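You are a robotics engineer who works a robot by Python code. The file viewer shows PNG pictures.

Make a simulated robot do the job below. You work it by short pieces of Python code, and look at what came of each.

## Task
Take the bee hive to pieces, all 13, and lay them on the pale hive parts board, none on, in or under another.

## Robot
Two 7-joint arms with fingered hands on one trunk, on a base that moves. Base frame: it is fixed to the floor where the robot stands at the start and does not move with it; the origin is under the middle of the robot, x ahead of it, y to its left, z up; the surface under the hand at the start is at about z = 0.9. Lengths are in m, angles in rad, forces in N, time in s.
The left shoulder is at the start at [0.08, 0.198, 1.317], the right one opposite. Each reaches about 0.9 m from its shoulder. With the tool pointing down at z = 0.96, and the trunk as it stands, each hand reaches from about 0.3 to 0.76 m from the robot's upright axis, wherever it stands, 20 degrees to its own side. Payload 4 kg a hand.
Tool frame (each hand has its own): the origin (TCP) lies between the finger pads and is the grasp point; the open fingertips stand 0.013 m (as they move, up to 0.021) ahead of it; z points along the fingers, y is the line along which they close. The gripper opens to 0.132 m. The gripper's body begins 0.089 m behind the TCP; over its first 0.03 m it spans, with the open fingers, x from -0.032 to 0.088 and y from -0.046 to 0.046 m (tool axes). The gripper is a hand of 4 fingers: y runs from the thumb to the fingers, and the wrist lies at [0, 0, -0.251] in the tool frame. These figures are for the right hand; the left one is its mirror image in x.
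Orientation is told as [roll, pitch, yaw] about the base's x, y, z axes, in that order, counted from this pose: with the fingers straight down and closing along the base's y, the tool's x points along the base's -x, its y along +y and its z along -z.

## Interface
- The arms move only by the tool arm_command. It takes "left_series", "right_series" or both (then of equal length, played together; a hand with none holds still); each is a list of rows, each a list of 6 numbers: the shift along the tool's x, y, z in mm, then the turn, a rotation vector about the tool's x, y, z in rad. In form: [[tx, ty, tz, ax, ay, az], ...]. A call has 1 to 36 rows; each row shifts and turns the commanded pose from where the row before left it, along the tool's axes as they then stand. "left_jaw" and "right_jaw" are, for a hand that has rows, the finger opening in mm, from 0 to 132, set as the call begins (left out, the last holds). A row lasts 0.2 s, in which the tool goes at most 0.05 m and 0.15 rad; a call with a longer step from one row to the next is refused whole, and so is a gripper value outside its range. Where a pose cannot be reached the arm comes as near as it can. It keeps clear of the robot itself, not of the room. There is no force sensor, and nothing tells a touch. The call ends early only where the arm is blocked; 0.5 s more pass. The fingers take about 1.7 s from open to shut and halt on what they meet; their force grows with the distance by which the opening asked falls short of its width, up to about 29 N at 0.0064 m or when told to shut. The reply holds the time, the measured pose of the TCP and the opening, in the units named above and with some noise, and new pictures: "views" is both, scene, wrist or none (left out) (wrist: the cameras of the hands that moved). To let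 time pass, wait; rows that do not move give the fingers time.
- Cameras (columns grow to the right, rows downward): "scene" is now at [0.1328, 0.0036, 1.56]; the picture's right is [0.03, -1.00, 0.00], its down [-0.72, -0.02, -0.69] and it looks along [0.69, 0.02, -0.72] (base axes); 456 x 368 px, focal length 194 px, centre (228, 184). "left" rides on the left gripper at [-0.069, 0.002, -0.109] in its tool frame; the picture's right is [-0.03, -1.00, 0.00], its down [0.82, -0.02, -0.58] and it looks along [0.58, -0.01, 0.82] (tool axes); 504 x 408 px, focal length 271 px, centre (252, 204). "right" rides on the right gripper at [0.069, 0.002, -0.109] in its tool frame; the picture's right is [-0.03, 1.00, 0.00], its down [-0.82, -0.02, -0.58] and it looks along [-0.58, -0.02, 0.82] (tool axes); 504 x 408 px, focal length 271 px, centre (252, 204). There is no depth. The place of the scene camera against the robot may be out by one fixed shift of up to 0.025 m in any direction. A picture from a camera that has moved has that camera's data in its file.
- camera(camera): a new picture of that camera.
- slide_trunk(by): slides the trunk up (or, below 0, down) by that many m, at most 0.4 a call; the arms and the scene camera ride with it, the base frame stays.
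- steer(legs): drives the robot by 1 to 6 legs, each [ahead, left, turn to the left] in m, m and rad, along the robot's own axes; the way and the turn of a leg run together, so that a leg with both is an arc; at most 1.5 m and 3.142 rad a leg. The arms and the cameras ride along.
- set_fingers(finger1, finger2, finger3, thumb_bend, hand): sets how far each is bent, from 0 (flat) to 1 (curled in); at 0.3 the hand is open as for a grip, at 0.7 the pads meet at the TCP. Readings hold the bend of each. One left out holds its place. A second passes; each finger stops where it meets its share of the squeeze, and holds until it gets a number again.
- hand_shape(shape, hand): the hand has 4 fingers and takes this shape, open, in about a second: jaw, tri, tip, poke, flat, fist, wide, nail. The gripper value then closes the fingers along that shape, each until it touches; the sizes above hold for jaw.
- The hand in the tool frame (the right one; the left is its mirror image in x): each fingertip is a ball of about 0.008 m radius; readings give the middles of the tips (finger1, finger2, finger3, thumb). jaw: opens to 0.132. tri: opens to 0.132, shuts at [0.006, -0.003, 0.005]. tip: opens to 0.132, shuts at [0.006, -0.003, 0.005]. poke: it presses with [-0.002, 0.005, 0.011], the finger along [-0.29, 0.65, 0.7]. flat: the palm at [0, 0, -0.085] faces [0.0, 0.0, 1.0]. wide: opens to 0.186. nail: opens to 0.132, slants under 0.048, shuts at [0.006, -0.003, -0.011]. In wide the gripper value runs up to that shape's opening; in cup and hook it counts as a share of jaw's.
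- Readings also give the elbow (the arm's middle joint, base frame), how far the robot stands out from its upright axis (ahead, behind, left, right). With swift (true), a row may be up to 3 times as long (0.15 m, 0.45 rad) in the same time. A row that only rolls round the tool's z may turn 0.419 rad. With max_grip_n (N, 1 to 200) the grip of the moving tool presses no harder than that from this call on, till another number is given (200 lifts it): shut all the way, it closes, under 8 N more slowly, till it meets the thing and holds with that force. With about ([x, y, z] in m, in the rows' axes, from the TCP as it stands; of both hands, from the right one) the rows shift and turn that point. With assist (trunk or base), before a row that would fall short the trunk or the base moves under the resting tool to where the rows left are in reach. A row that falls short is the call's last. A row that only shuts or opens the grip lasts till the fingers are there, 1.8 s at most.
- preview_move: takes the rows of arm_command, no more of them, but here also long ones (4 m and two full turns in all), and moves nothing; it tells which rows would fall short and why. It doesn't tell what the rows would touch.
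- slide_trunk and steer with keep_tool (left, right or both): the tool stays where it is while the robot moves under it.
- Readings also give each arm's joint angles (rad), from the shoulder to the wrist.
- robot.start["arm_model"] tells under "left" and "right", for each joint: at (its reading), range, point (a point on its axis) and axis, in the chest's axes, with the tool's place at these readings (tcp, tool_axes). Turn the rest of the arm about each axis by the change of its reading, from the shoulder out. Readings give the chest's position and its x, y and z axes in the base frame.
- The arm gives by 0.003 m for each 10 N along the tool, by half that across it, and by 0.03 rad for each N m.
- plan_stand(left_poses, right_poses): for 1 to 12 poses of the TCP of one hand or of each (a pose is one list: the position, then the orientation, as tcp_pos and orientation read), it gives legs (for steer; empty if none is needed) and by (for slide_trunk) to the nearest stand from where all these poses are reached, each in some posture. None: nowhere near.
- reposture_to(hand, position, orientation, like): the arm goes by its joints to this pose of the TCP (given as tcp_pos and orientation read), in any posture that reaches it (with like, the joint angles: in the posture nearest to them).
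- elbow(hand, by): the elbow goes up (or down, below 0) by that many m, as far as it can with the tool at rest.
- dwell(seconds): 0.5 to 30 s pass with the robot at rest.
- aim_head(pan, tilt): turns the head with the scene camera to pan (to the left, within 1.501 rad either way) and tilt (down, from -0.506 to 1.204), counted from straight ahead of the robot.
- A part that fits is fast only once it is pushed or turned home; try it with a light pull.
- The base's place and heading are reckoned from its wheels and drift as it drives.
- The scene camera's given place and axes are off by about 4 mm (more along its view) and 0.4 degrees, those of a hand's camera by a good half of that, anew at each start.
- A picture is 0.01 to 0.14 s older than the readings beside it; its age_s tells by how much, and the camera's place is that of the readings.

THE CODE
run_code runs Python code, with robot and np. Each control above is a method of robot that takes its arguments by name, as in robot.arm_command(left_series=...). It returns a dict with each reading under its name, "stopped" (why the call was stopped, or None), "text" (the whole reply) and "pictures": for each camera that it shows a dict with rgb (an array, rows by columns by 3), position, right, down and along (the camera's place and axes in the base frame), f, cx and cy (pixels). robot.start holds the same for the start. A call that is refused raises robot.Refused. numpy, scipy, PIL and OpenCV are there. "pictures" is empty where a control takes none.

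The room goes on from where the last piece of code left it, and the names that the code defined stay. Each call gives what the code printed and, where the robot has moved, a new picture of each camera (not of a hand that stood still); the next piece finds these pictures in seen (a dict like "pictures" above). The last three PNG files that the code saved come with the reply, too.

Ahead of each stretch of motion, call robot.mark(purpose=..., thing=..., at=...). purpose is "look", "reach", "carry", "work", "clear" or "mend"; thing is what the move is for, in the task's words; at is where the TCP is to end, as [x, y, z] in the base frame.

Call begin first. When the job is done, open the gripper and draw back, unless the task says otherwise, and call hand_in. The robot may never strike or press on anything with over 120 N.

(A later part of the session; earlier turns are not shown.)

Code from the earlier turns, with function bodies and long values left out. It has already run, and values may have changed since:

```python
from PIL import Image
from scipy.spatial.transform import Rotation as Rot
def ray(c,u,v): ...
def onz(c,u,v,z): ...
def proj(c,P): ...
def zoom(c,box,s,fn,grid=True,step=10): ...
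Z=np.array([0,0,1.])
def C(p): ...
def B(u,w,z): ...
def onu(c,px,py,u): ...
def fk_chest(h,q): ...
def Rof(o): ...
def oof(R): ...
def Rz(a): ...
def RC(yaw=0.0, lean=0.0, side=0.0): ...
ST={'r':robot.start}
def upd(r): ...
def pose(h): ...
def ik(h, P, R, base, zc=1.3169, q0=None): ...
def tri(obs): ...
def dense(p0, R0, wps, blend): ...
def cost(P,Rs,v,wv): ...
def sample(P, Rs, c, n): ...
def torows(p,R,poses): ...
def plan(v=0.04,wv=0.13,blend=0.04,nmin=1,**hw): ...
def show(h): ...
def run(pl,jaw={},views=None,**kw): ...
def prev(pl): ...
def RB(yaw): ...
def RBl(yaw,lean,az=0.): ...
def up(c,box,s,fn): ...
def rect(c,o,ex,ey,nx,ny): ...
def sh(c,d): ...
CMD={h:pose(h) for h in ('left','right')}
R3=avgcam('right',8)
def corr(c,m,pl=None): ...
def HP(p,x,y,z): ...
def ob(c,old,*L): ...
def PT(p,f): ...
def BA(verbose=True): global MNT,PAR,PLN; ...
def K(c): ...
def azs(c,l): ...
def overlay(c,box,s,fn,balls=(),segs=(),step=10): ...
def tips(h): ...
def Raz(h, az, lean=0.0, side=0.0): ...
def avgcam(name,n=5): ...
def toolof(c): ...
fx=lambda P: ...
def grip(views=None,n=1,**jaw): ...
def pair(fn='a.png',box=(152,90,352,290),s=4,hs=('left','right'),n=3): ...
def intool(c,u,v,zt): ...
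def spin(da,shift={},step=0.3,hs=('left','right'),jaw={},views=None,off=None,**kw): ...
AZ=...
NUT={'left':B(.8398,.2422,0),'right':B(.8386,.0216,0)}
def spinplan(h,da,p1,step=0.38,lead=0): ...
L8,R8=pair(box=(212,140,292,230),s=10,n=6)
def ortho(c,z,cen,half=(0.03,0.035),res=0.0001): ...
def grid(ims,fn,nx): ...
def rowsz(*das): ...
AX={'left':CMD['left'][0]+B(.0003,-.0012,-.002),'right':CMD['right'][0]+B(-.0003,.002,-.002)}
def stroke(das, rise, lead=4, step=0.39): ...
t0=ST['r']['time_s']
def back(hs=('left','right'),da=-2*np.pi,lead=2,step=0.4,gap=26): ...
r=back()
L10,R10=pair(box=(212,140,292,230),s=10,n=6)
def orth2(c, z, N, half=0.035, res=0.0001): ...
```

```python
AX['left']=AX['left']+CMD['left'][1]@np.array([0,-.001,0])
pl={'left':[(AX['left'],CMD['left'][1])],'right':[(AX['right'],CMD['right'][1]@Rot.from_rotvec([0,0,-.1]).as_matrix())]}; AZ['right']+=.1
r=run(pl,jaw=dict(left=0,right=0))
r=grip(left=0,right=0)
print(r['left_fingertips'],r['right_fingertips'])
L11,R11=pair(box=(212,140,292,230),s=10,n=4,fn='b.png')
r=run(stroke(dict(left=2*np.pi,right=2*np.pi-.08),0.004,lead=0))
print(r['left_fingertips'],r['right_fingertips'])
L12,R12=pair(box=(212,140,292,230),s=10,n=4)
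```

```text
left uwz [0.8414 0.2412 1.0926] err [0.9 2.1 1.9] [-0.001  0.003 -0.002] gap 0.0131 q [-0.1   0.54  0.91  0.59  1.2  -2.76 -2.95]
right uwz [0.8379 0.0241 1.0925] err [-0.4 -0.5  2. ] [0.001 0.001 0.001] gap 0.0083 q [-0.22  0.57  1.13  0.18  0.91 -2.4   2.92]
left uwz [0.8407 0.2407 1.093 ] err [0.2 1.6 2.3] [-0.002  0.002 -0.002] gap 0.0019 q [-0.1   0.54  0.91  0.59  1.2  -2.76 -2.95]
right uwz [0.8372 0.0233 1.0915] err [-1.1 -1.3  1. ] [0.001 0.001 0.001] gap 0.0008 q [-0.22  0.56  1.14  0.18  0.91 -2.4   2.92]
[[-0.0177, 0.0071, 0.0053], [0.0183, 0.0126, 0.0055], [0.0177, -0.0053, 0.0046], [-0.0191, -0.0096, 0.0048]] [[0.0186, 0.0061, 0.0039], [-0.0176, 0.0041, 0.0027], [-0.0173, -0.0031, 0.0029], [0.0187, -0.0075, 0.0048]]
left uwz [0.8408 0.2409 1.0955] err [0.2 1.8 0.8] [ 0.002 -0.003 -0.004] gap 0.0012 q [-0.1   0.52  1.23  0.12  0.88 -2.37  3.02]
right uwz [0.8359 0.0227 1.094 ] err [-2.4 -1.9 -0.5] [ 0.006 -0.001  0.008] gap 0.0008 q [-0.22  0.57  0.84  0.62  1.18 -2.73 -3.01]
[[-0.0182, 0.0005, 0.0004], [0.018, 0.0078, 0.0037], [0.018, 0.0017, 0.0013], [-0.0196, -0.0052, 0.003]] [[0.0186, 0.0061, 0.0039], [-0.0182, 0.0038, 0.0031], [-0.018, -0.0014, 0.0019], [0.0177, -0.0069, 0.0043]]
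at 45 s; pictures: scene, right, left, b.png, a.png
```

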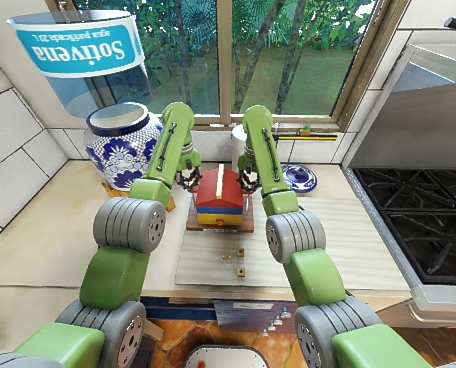

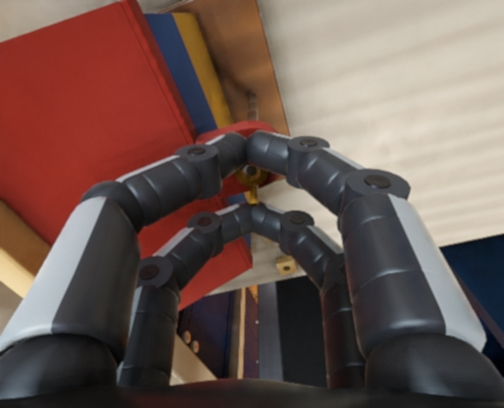

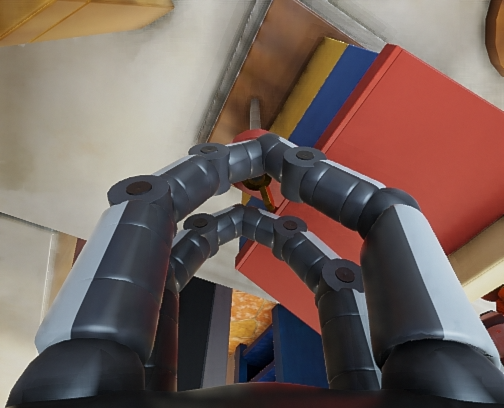

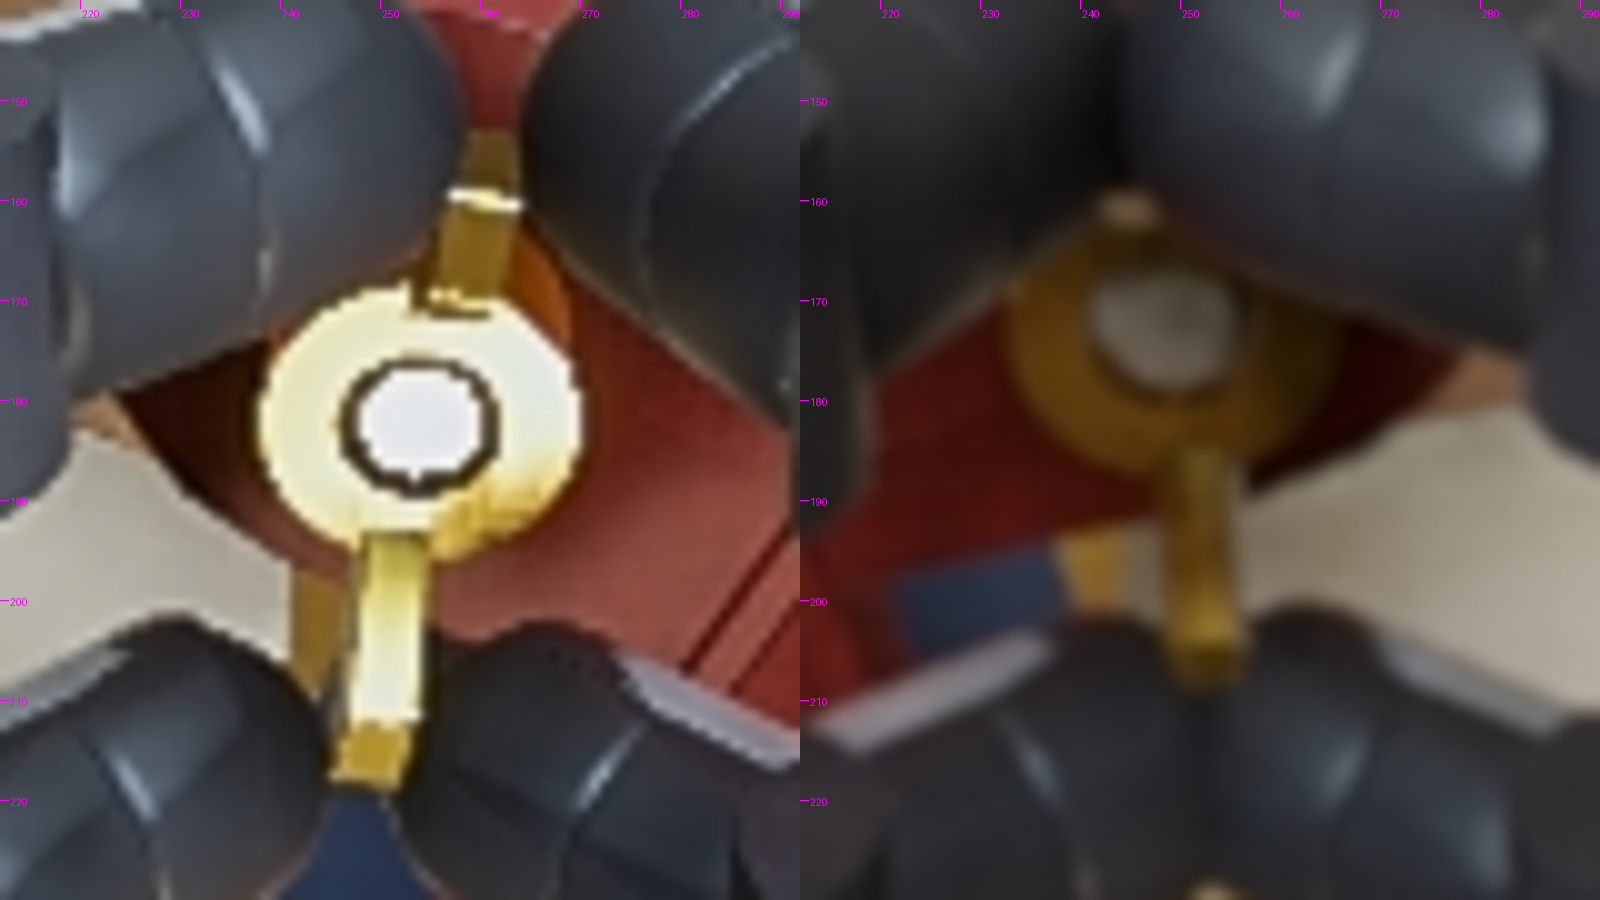

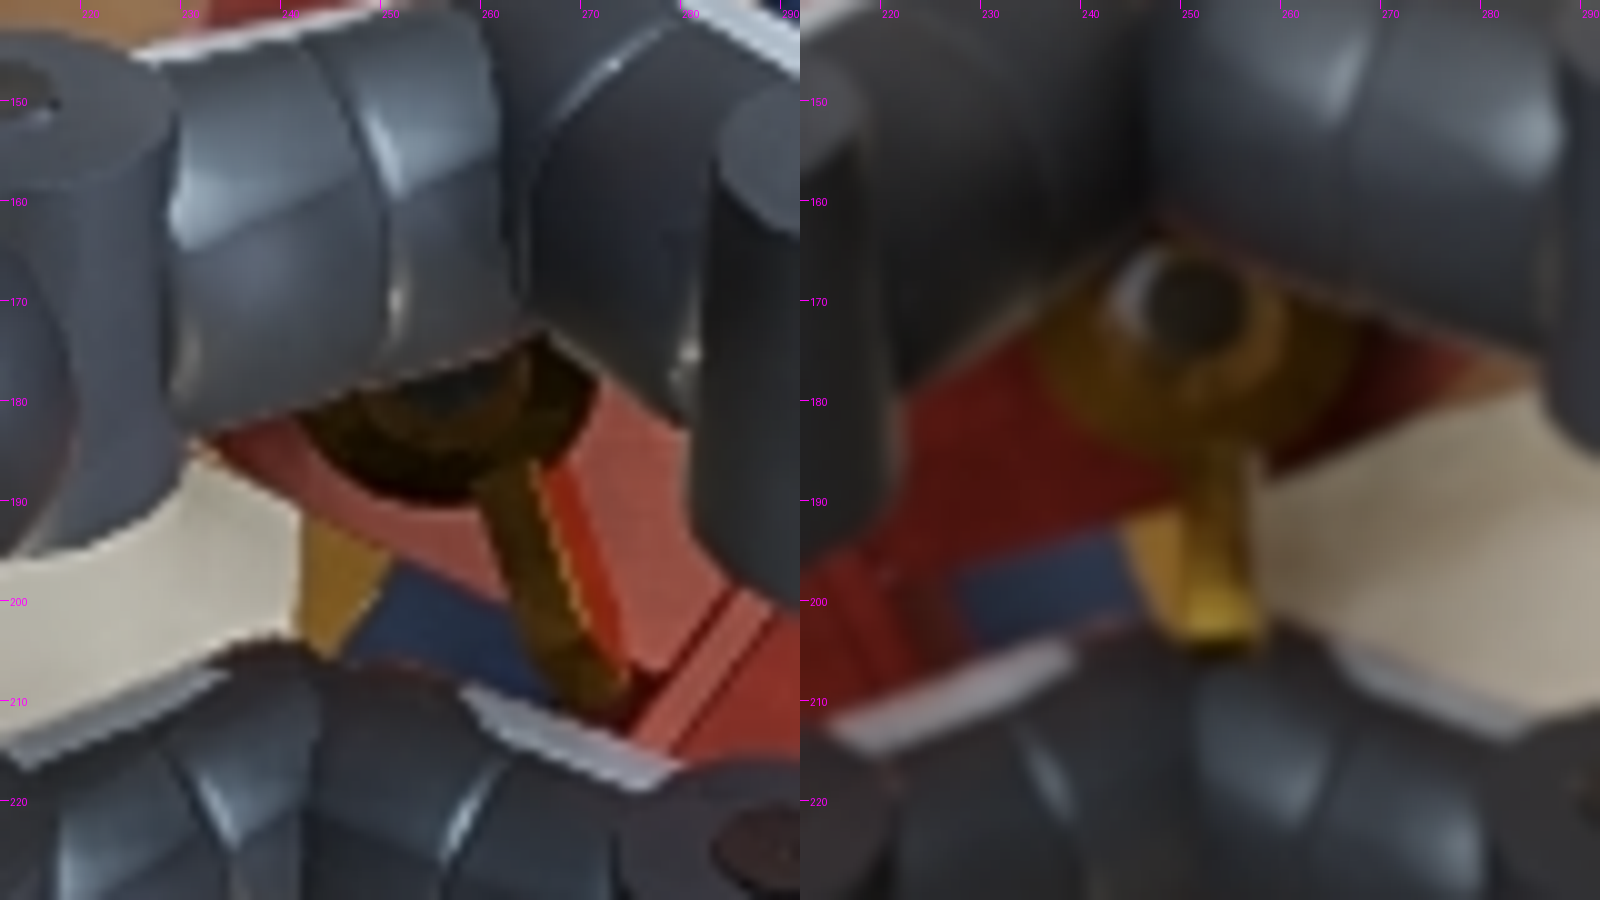

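```python
def gam(c,g=0.55):
    d=dict(c); d['rgb']=(255*(c['rgb']/255.)**g).astype(np.uint8); return d
def multi(cs,box,s,fn,nx,g=1.):
    ims=[]
    for c in cs:
        zoom(gam(c,g),box,s,fn); ims.append(np.array(Image.open(fn)))
    grid(ims,fn,nx)
multi([L11,L12,R11,R12],(192,90,322,230),6,'a.png',2,g=.6)
for c in (L11,L12,R11,R12): print(c['name'],C(toolof(c)[0]).round(4))
```

```text
left [0.8423 0.2426 1.0928]
left [0.8413 0.2421 1.0978]
right [0.8371 0.0242 1.093 ]
right [0.8358 0.0233 1.0934]
at 45 s; pictures: a.png
```

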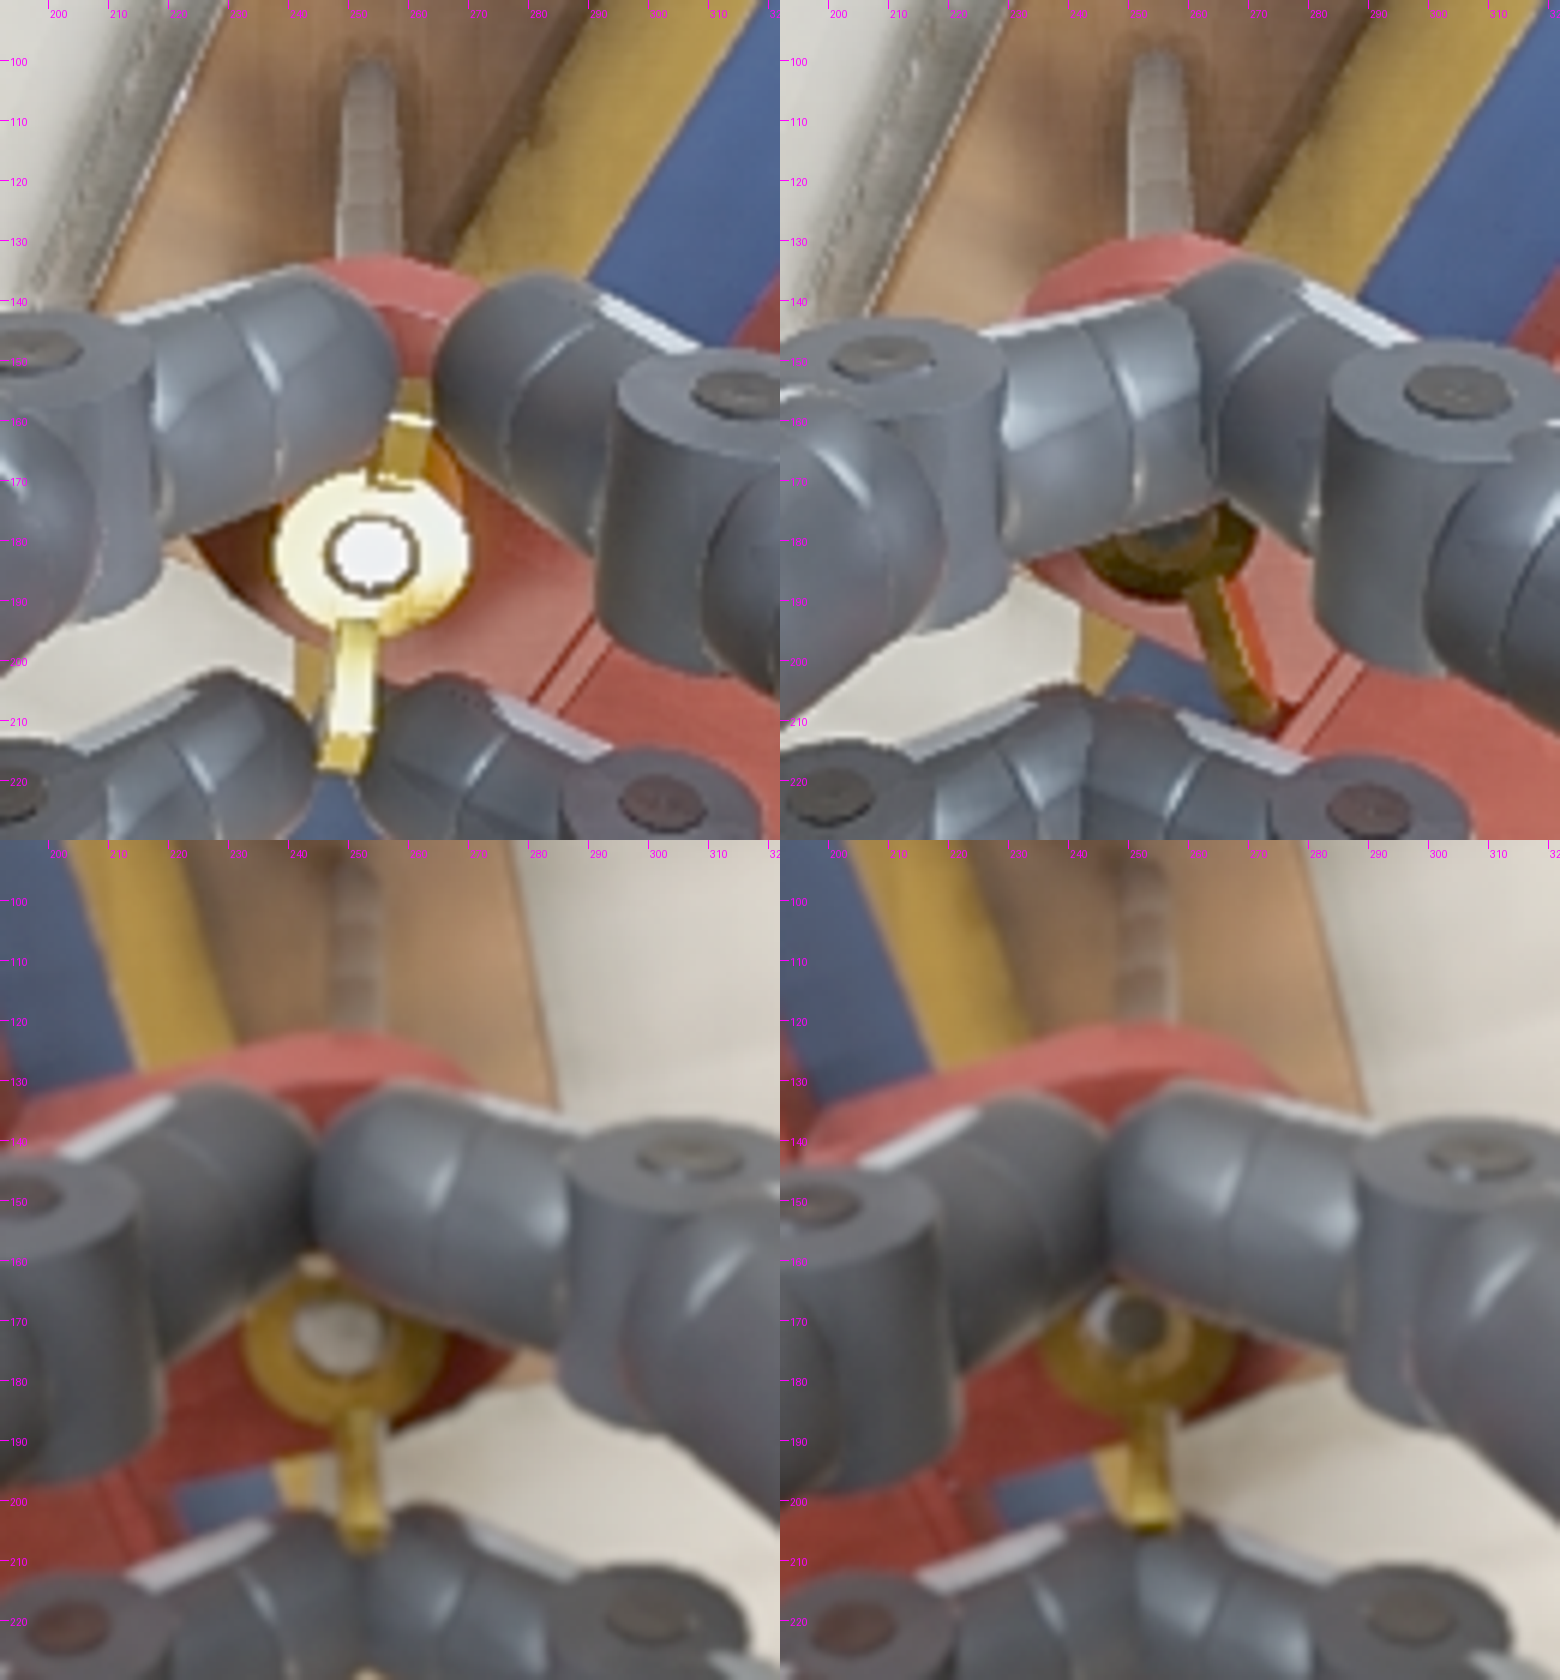

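```python
def back(das,lead=2,step=0.4,gap=26):
    n=int(np.ceil(max(abs(d) for d in das.values())/step))+1
    w=np.ones(n); w[0]=w[-1]=0.5; s=np.cumsum(w)/w.sum(); pl={}
    for h,da in das.items():
        p,R=CMD[h]; AZ[h]+=da
        pl[h]=[(p,R)]*lead+[(p+(AX[h]-p)*x,R@Rot.from_rotvec([0,0,-da*x]).as_matrix()) for x in s]
    return run(pl,jaw={h:gap for h in das})
AX['left']+=B(0,0,-.0045); AX['right']+=B(0,0,-.0035)
r=back(dict(left=-2*np.pi+.38,right=-2*np.pi+.08))
L13,R13=pair(box=(212,140,292,230),s=10,n=6)
grid([orth2(L10,1.0736,NUT['left']),orth2(L13,1.0736,NUT['left']),orth2(R10,1.0736,NUT['right']),orth2(R13,1.0736,NUT['right'])],'b.png',2)
print(np.degrees(list(AZ.values())))
```

```text
left uwz [0.8402 0.2406 1.0923] err [-0.3  1.5  2.1] [ 0.002 -0.004 -0.   ] gap 0.0257 q [-0.1   0.52  0.94  0.56  1.14 -2.69 -2.63]
right uwz [0.837  0.0228 1.0927] err [-1.3 -1.8  1.7] [ 0.002 -0.001 -0.003] gap 0.026 q [-0.22  0.57  1.19  0.07  0.84 -2.31  2.87]
[ 48.2567342  -12.78608406]
at 50 s; pictures: scene, right, left, a.png, b.png
```

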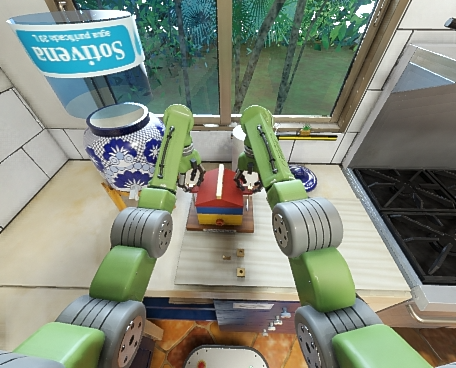

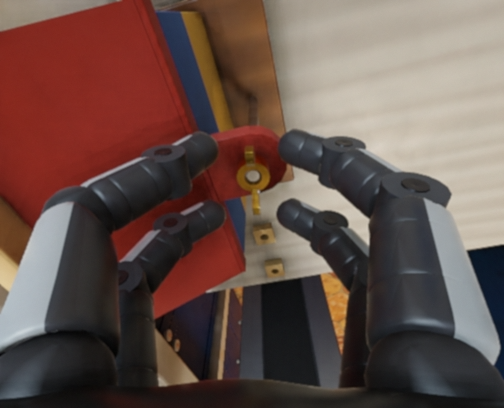

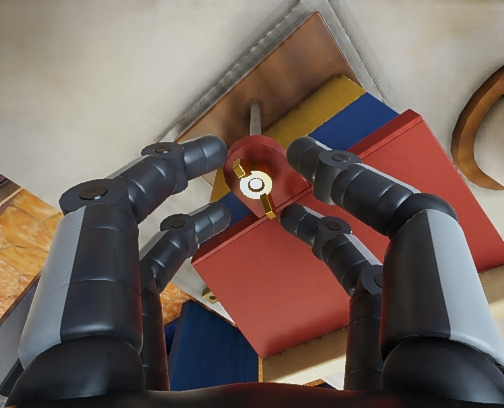

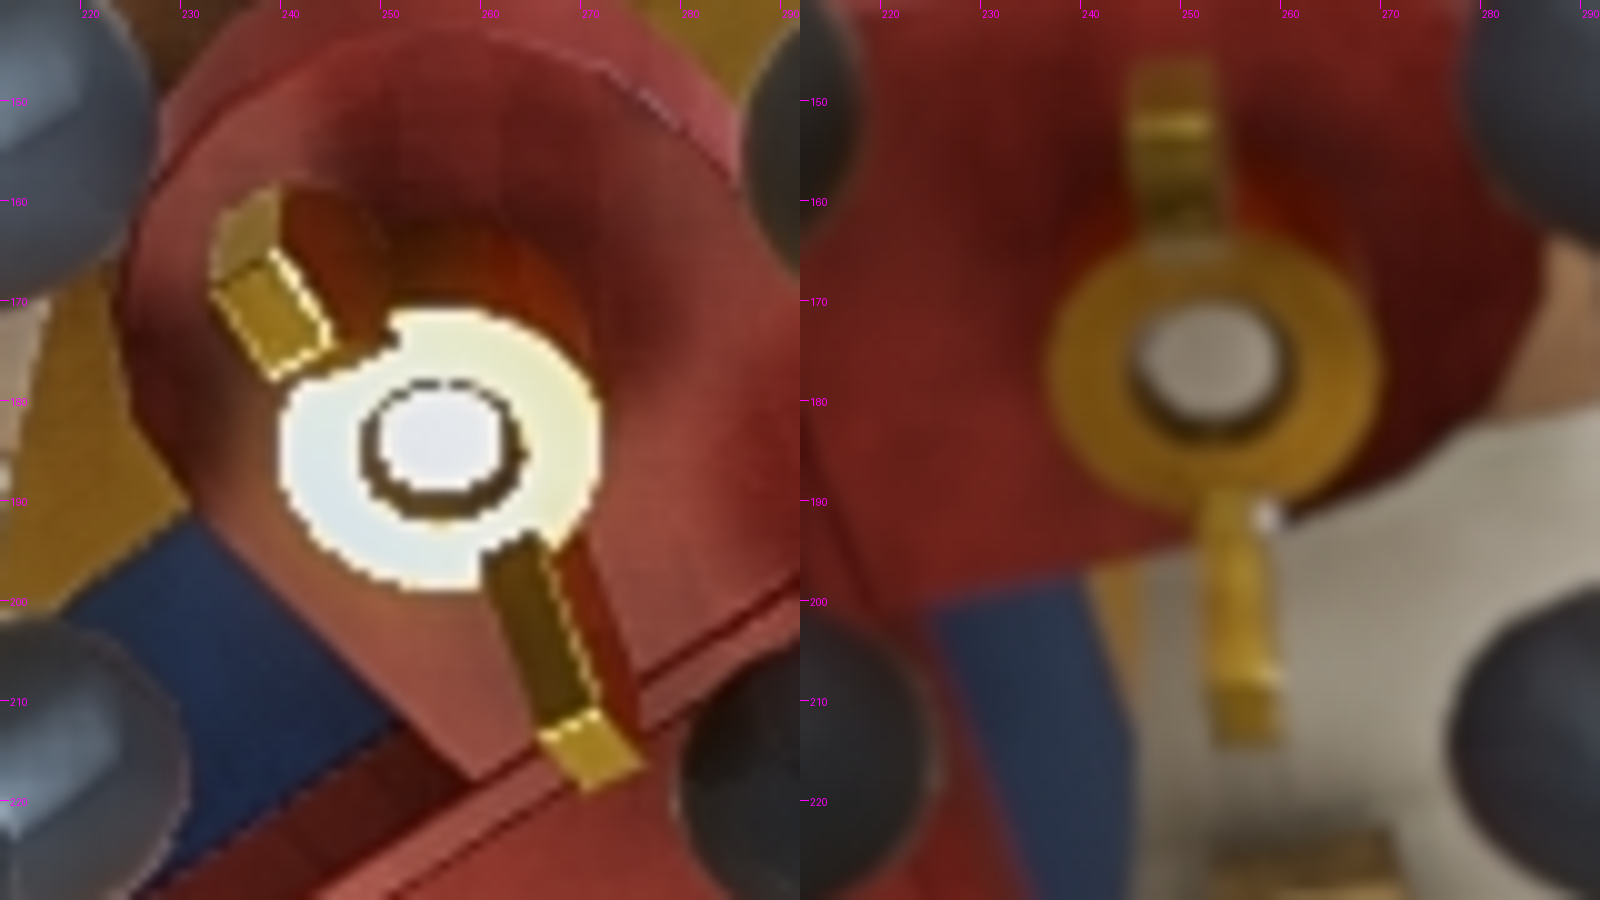

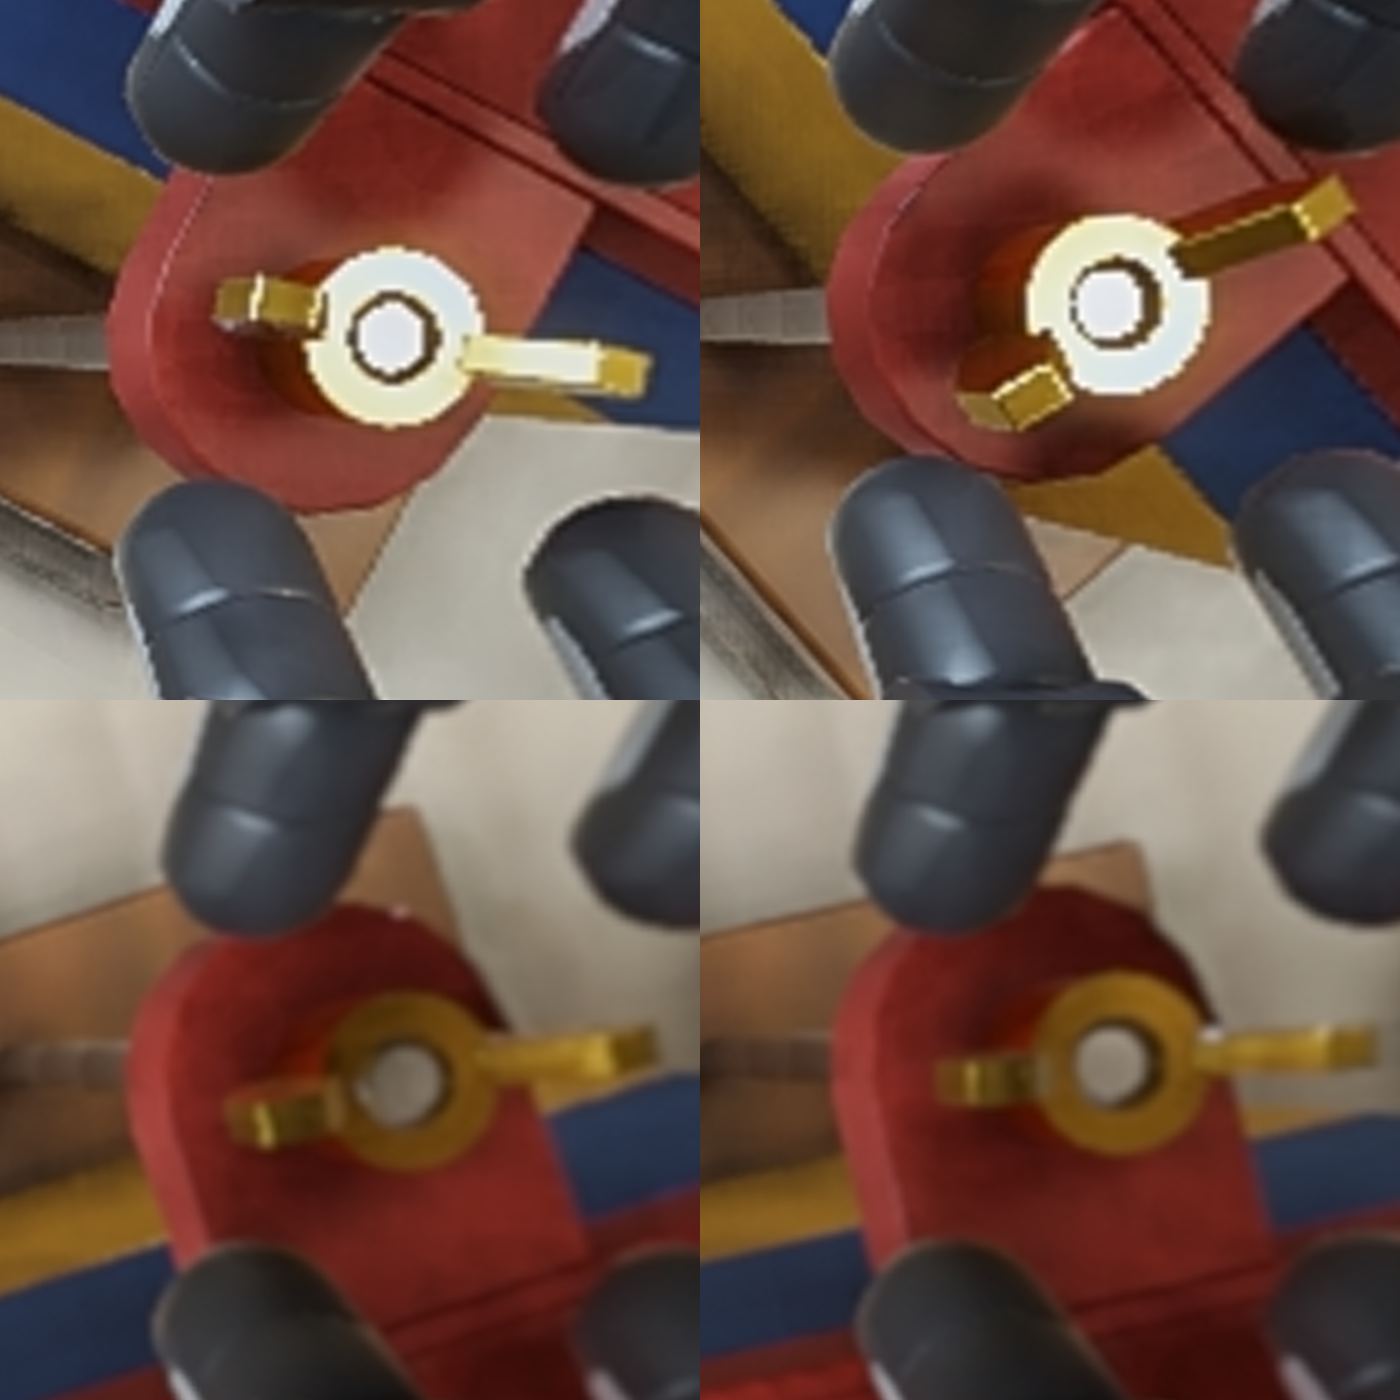

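```python
AZHI={'left':np.radians(386),'right':np.radians(342)}; AZLO={'left':np.radians(25),'right':np.radians(-19)}
TURN={'left':2.3,'right':2.2}
def align(dxy={},daz={},dz={},hs=('left','right')):
    n=max(1,int(np.ceil(max([abs(daz.get(h,0)) for h in hs])/0.3))); pl={}
    for h in hs:
        p,R=CMD[h]; d=dxy.get(h,(0,0)); AX[h]=AX[h]+R@np.array([d[0],d[1],0])/1000+Z*dz.get(h,0)/1000; a=daz.get(h,0); AZ[h]+=a
        pl[h]=[(p+(AX[h]-p)*x,R@Rot.from_rotvec([0,0,-a*x]).as_matrix()) for x in np.arange(1,n+1)/n]
    return run(pl)
def cycle(hs=('left','right'),rise=0.00125,wind=True):
    t0=ST['r']['time_s']
    das={h:AZHI[h]-AZ[h] for h in hs}
    r=run(stroke(das,rise,lead=1,step=0.4),jaw={h:0 for h in hs})
    for h in hs: TURN[h]+=das[h]/2/np.pi; print(h,'tips y',[t[1] for t in r[h+'_fingertips']])
    c1=[avgcam(h,3) for h in hs]
    if wind: r=back({h:-2*np.pi for h in hs},lead=1,gap=32)
    c2=[avgcam(h,5) for h in hs]
    multi(c1+c2,(212,135,292,230),8,'a.png',len(hs),g=.75); print(TURN,r['time_s']-t0)
    return c1,c2
robot.mark(purpose='work',thing='both wing nuts',at=list(NUT['right']+Z*1.092))
align(dxy=dict(left=(0,-.8),right=(0,1.)),daz=dict(left=.47,right=.05),dz=dict(left=-1.5,right=-1.5))
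c1,c2=cycle()
```

```text
left uwz [0.8406 0.2401 1.0911] err [-0.5  1.5  2.4] [ 0.001 -0.003 -0.001] gap 0.0257 q [-0.1   0.5   1.02  0.46  1.06 -2.59 -2.24]
right uwz [0.837  0.022  1.0901] err [-1.1 -1.6  0.6] [ 0.003 -0.001  0.003] gap 0.026 q [-0.22  0.57  1.18  0.08  0.85 -2.31  2.81]
left uwz [0.8398 0.2406 1.0907] err [-1.3  2.   0.9] [-0.001  0.003  0.005] gap 0.0 q [-0.1   0.54  1.25  0.02  0.83 -2.29  2.96]
right uwz [0.8359 0.0217 1.0916] err [-2.1 -2.   0.9] [0.003 0.003 0.008] gap 0.0 q [-0.22  0.59  0.78  0.66  1.22 -2.78 -2.96]
left tips y [0.0062, 0.0039, -0.0027, -0.0027]
right tips y [0.0078, 0.0028, -0.0022, -0.0062]
left uwz [0.8416 0.2403 1.0909] err [0.4 1.7 1.1] [ 0.     0.001 -0.005] gap 0.032 q [-0.1   0.53  0.91  0.58  1.17 -2.72 -3.  ]
right uwz [0.8375 0.0215 1.0934] err [-0.5 -2.1  2.7] [-0.002 -0.005  0.004] gap 0.0326 q [-0.22  0.57  1.2   0.05  0.83 -2.3   2.94]
{'left': np.float64(3.163372915081938), 'right': np.float64(3.1775591530240432)} 10.200000000000003
at 61 s; pictures: scene, right, left, a.png
```

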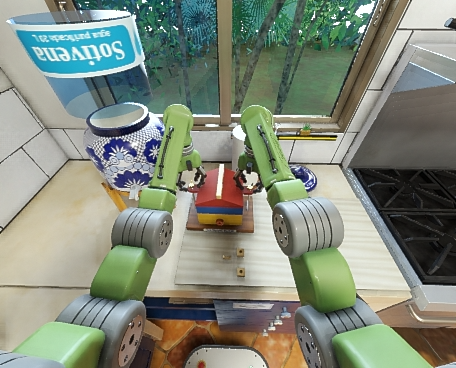

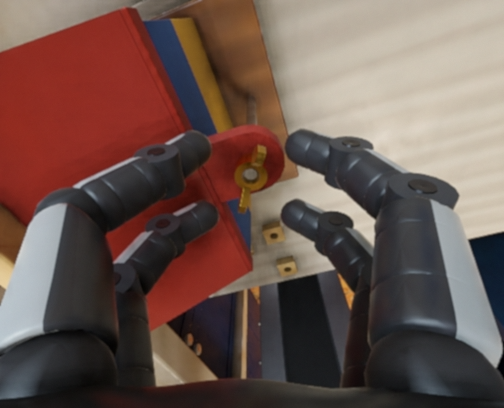

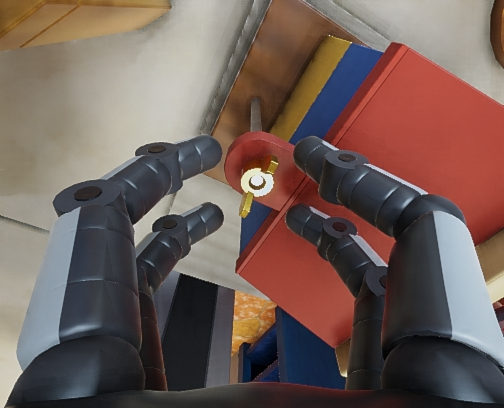

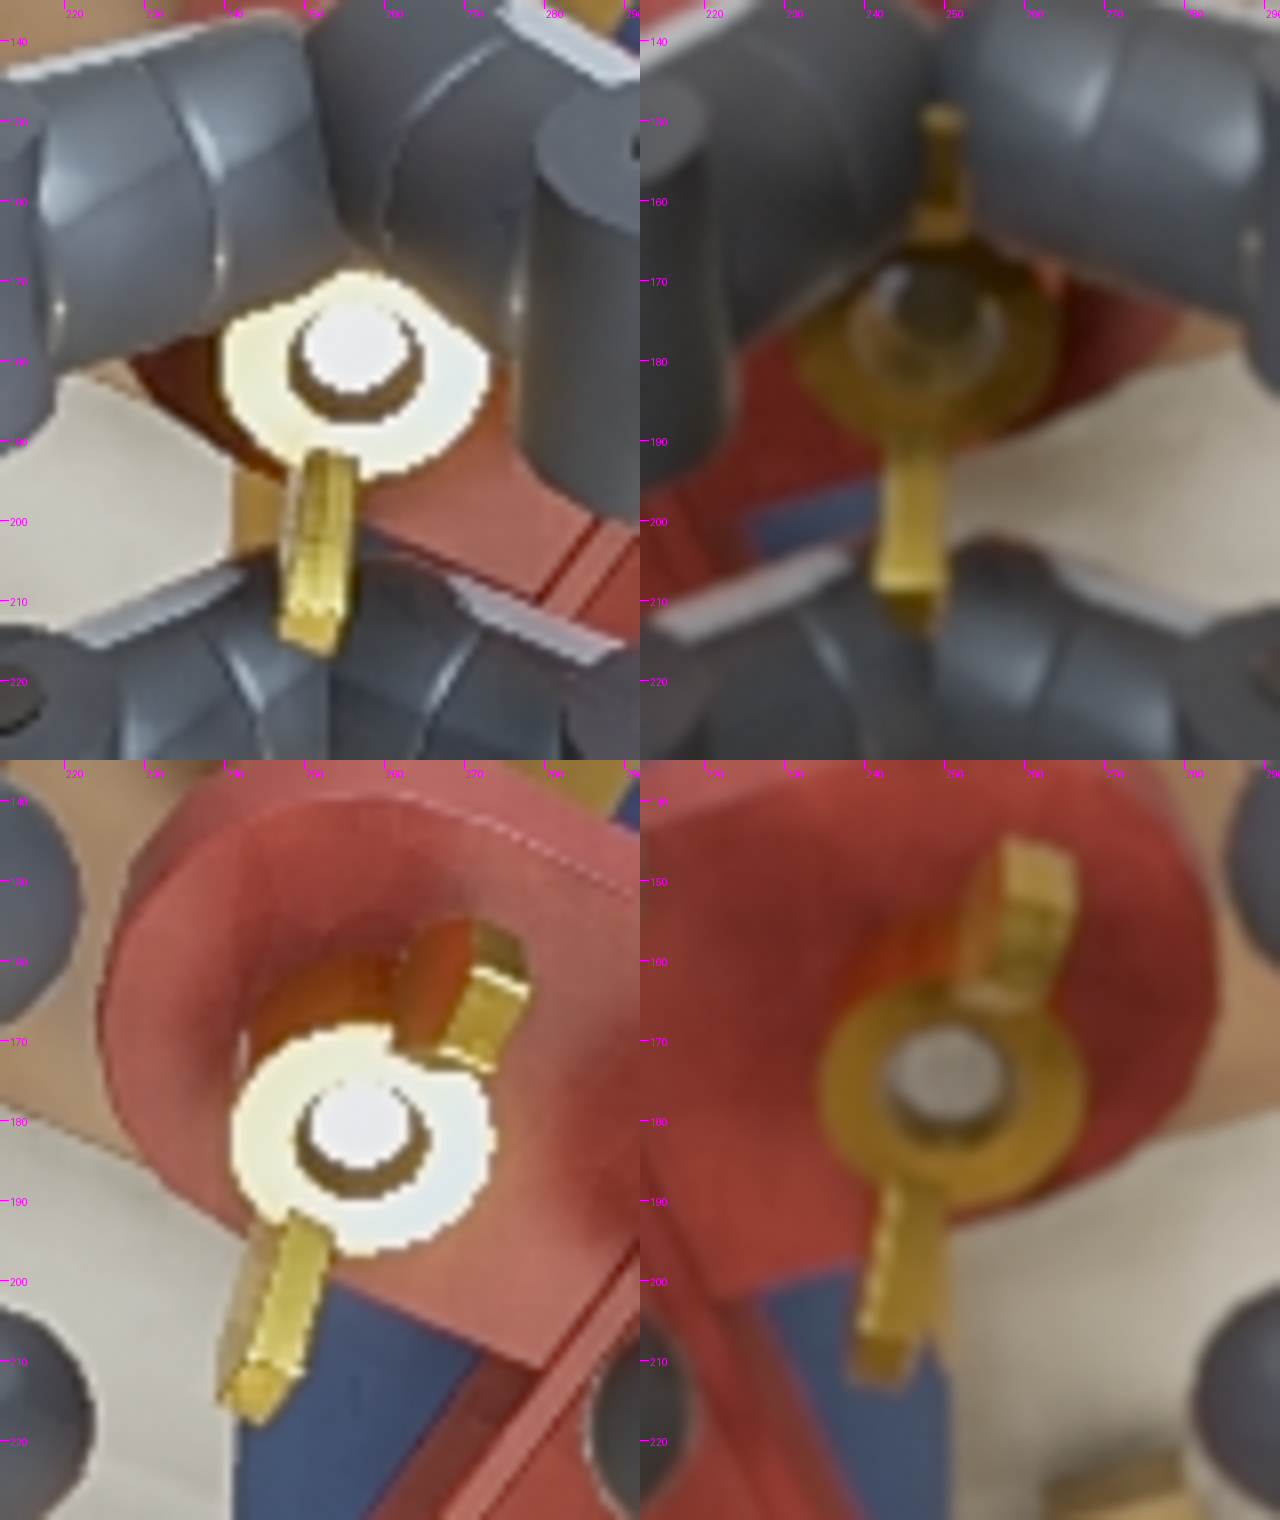

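```python
AX['left']+=CMD['left'][1]@np.array([0,-.0008,0]); AX['right']+=Z*-.0005
c1,c2=cycle(rise=.001)
```

```text
left uwz [0.8406 0.2391 1.093 ] err [-0.9  1.2  2.2] [ 0.005 -0.002  0.002] gap 0.0002 q [-0.1   0.55  1.26  0.02  0.83 -2.29  2.96]
right uwz [0.8362 0.0224 1.0939] err [-1.9 -1.2  2.7] [-0.004 -0.005  0.008] gap 0.0011 q [-0.22  0.6   0.76  0.7   1.24 -2.81 -2.93]
left tips y [0.0018, 0.0042, -0.0022, -0.0049]
right tips y [0.008, 0.0042, -0.0023, -0.004]
left uwz [0.8405 0.2396 1.0927] err [-0.9  1.7  1.9] [-0.    -0.001 -0.002] gap 0.0325 q [-0.1   0.53  0.9   0.61  1.2  -2.76 -2.96]
right uwz [0.8371 0.0218 1.0941] err [-1.  -1.9  2.9] [ 0.003 -0.    -0.   ] gap 0.033 q [-0.22  0.58  1.2   0.05  0.84 -2.3   2.95]
{'left': np.float64(4.163372915081938), 'right': np.float64(4.177559153024044)} 10.299999999999997
at 72 s; pictures: scene, a.png
```

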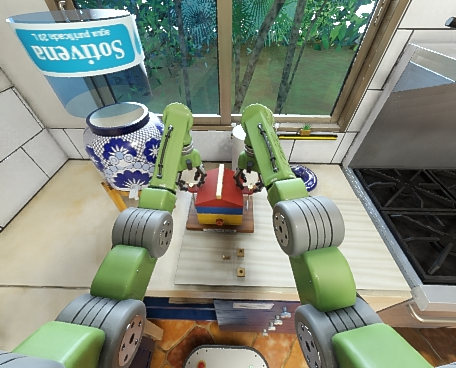

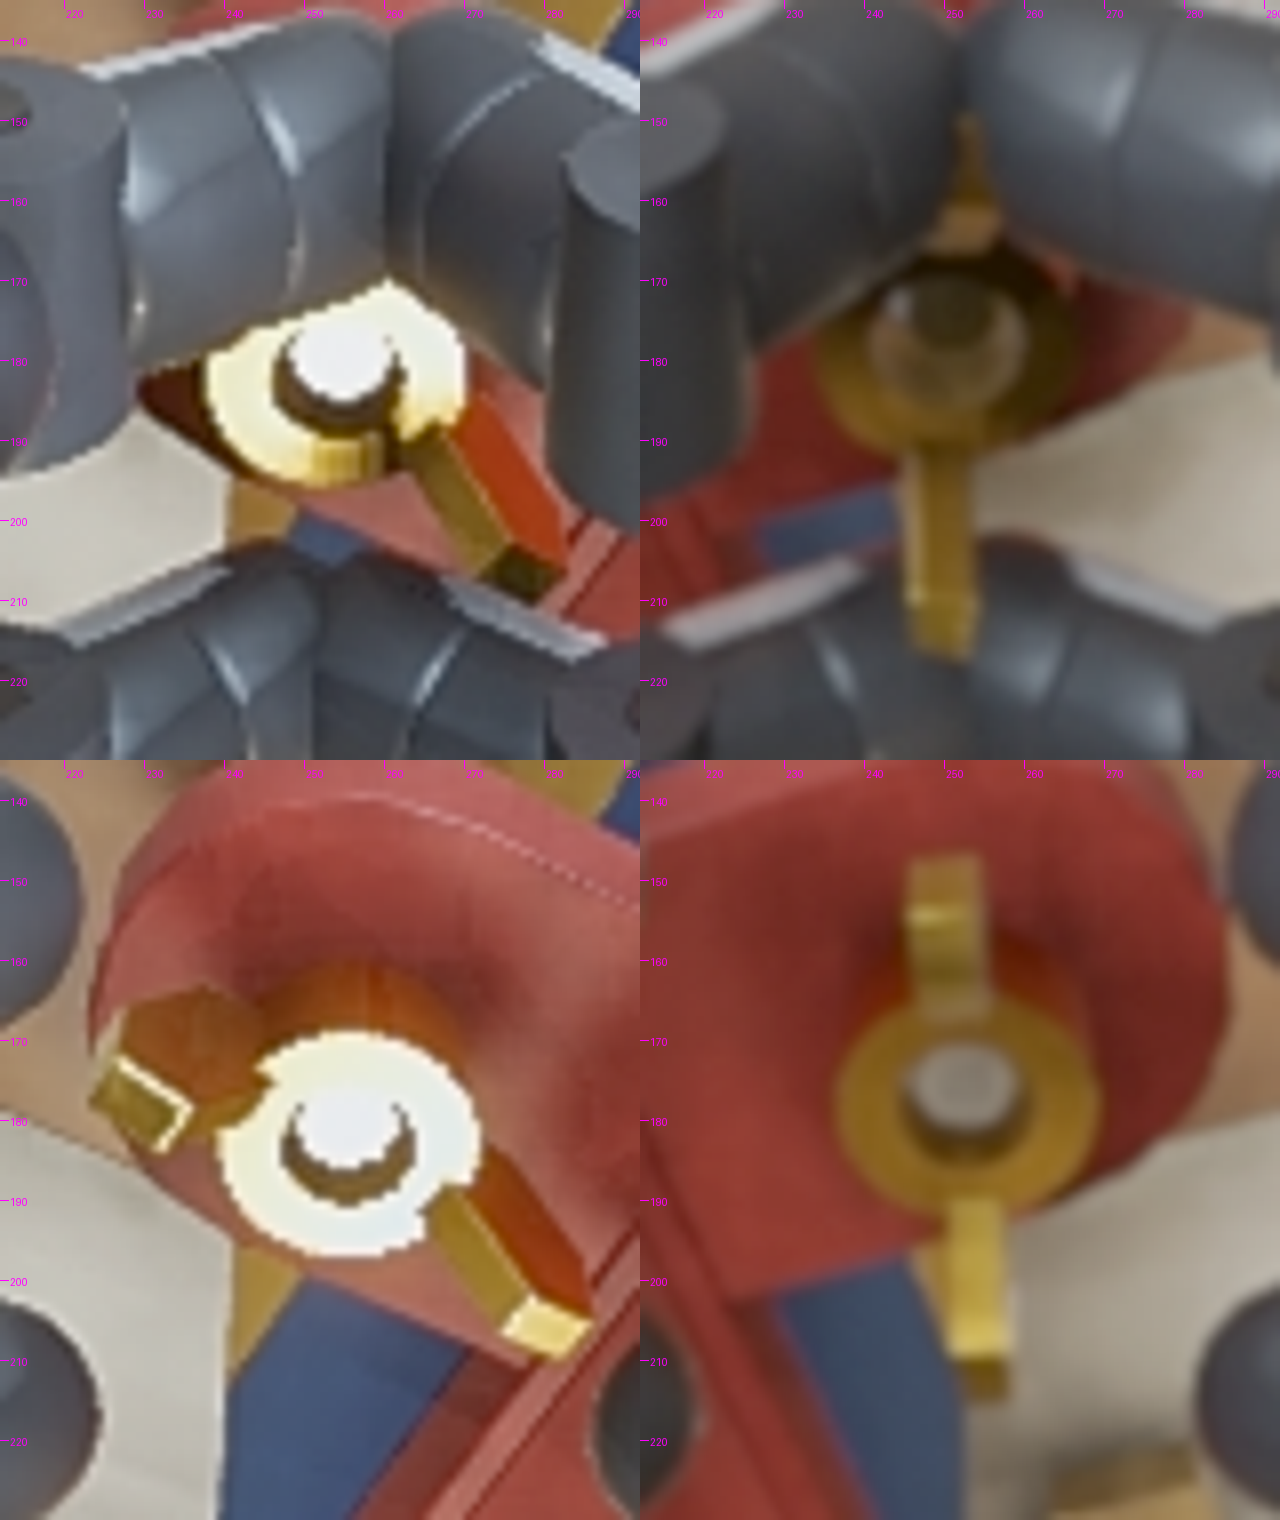

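```python
TURN['left']-=0.3
align(dxy=dict(left=(0,-.5),right=(0,.5)),daz=dict(left=.93,right=.05))
def cycle(hs=('left','right'),rise=0.001,wind=True,F=10):
    t0=ST['r']['time_s']
    das={h:AZHI[h]-AZ[h] for h in hs}
    r=run(stroke(das,rise,lead=1,step=0.4),jaw={h:0 for h in hs},max_grip_n=F)
    for h in hs: TURN[h]+=das[h]/2/np.pi; print(h,'tips y',[t[1] for t in r[h+'_fingertips']])
    c1=[avgcam(h,3) for h in hs]
    if wind: r=back({h:-2*np.pi for h in hs},lead=2,gap=32)
    c2=[avgcam(h,5) for h in hs]
    multi(c1+c2,(212,135,292,230),8,'a.png',len(hs),g=.75); print(TURN,r['time_s']-t0)
    return c1,c2
c1,c2=cycle()
```

```text
left uwz [0.8425 0.2393 1.0928] err [0.8 1.9 2. ] [ 0.001 -0.001  0.001] gap 0.0325 q [-0.1   0.52  1.05  0.4   1.03 -2.56 -2.19]
right uwz [0.8372 0.0209 1.0935] err [-0.7 -2.2  2.3] [ 0.006 -0.005  0.002] gap 0.033 q [-0.22  0.57  1.2   0.06  0.85 -2.31  2.9 ]
left uwz [0.8415 0.2394 1.0949] err [-0.2  2.   3.2] [0.002 0.001 0.002] gap 0.0 q [-0.1   0.54  1.24  0.07  0.86 -2.34  3.  ]
right uwz [0.8362 0.0216 1.0954] err [-1.7 -1.5  3.2] [ 0.001 -0.004  0.009] gap 0.0009 q [-0.22  0.58  0.86  0.6   1.18 -2.73 -3.01]
left tips y [0.009, 0.0025, -0.0078, -0.0069]
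right tips y [0.006, 0.006, -0.0063, -0.0074]
left uwz [0.8413 0.2411 1.0935] err [-0.4  3.7  1.8] [-0.001  0.001 -0.003] gap 0.0312 q [-0.1   0.55  0.85  0.65  1.26 -2.82 -2.9 ]
right uwz [0.8375 0.0211 1.0959] err [-0.5 -2.1  3.7] [ 0.001 -0.005 -0.001] gap 0.0318 q [-0.22  0.58  1.22  0.02  0.83 -2.28  2.94]
{'left': np.float64(4.715358818006475), 'right': np.float64(5.169601405869449)} 11.0
at 84 s; pictures: scene, a.png
```

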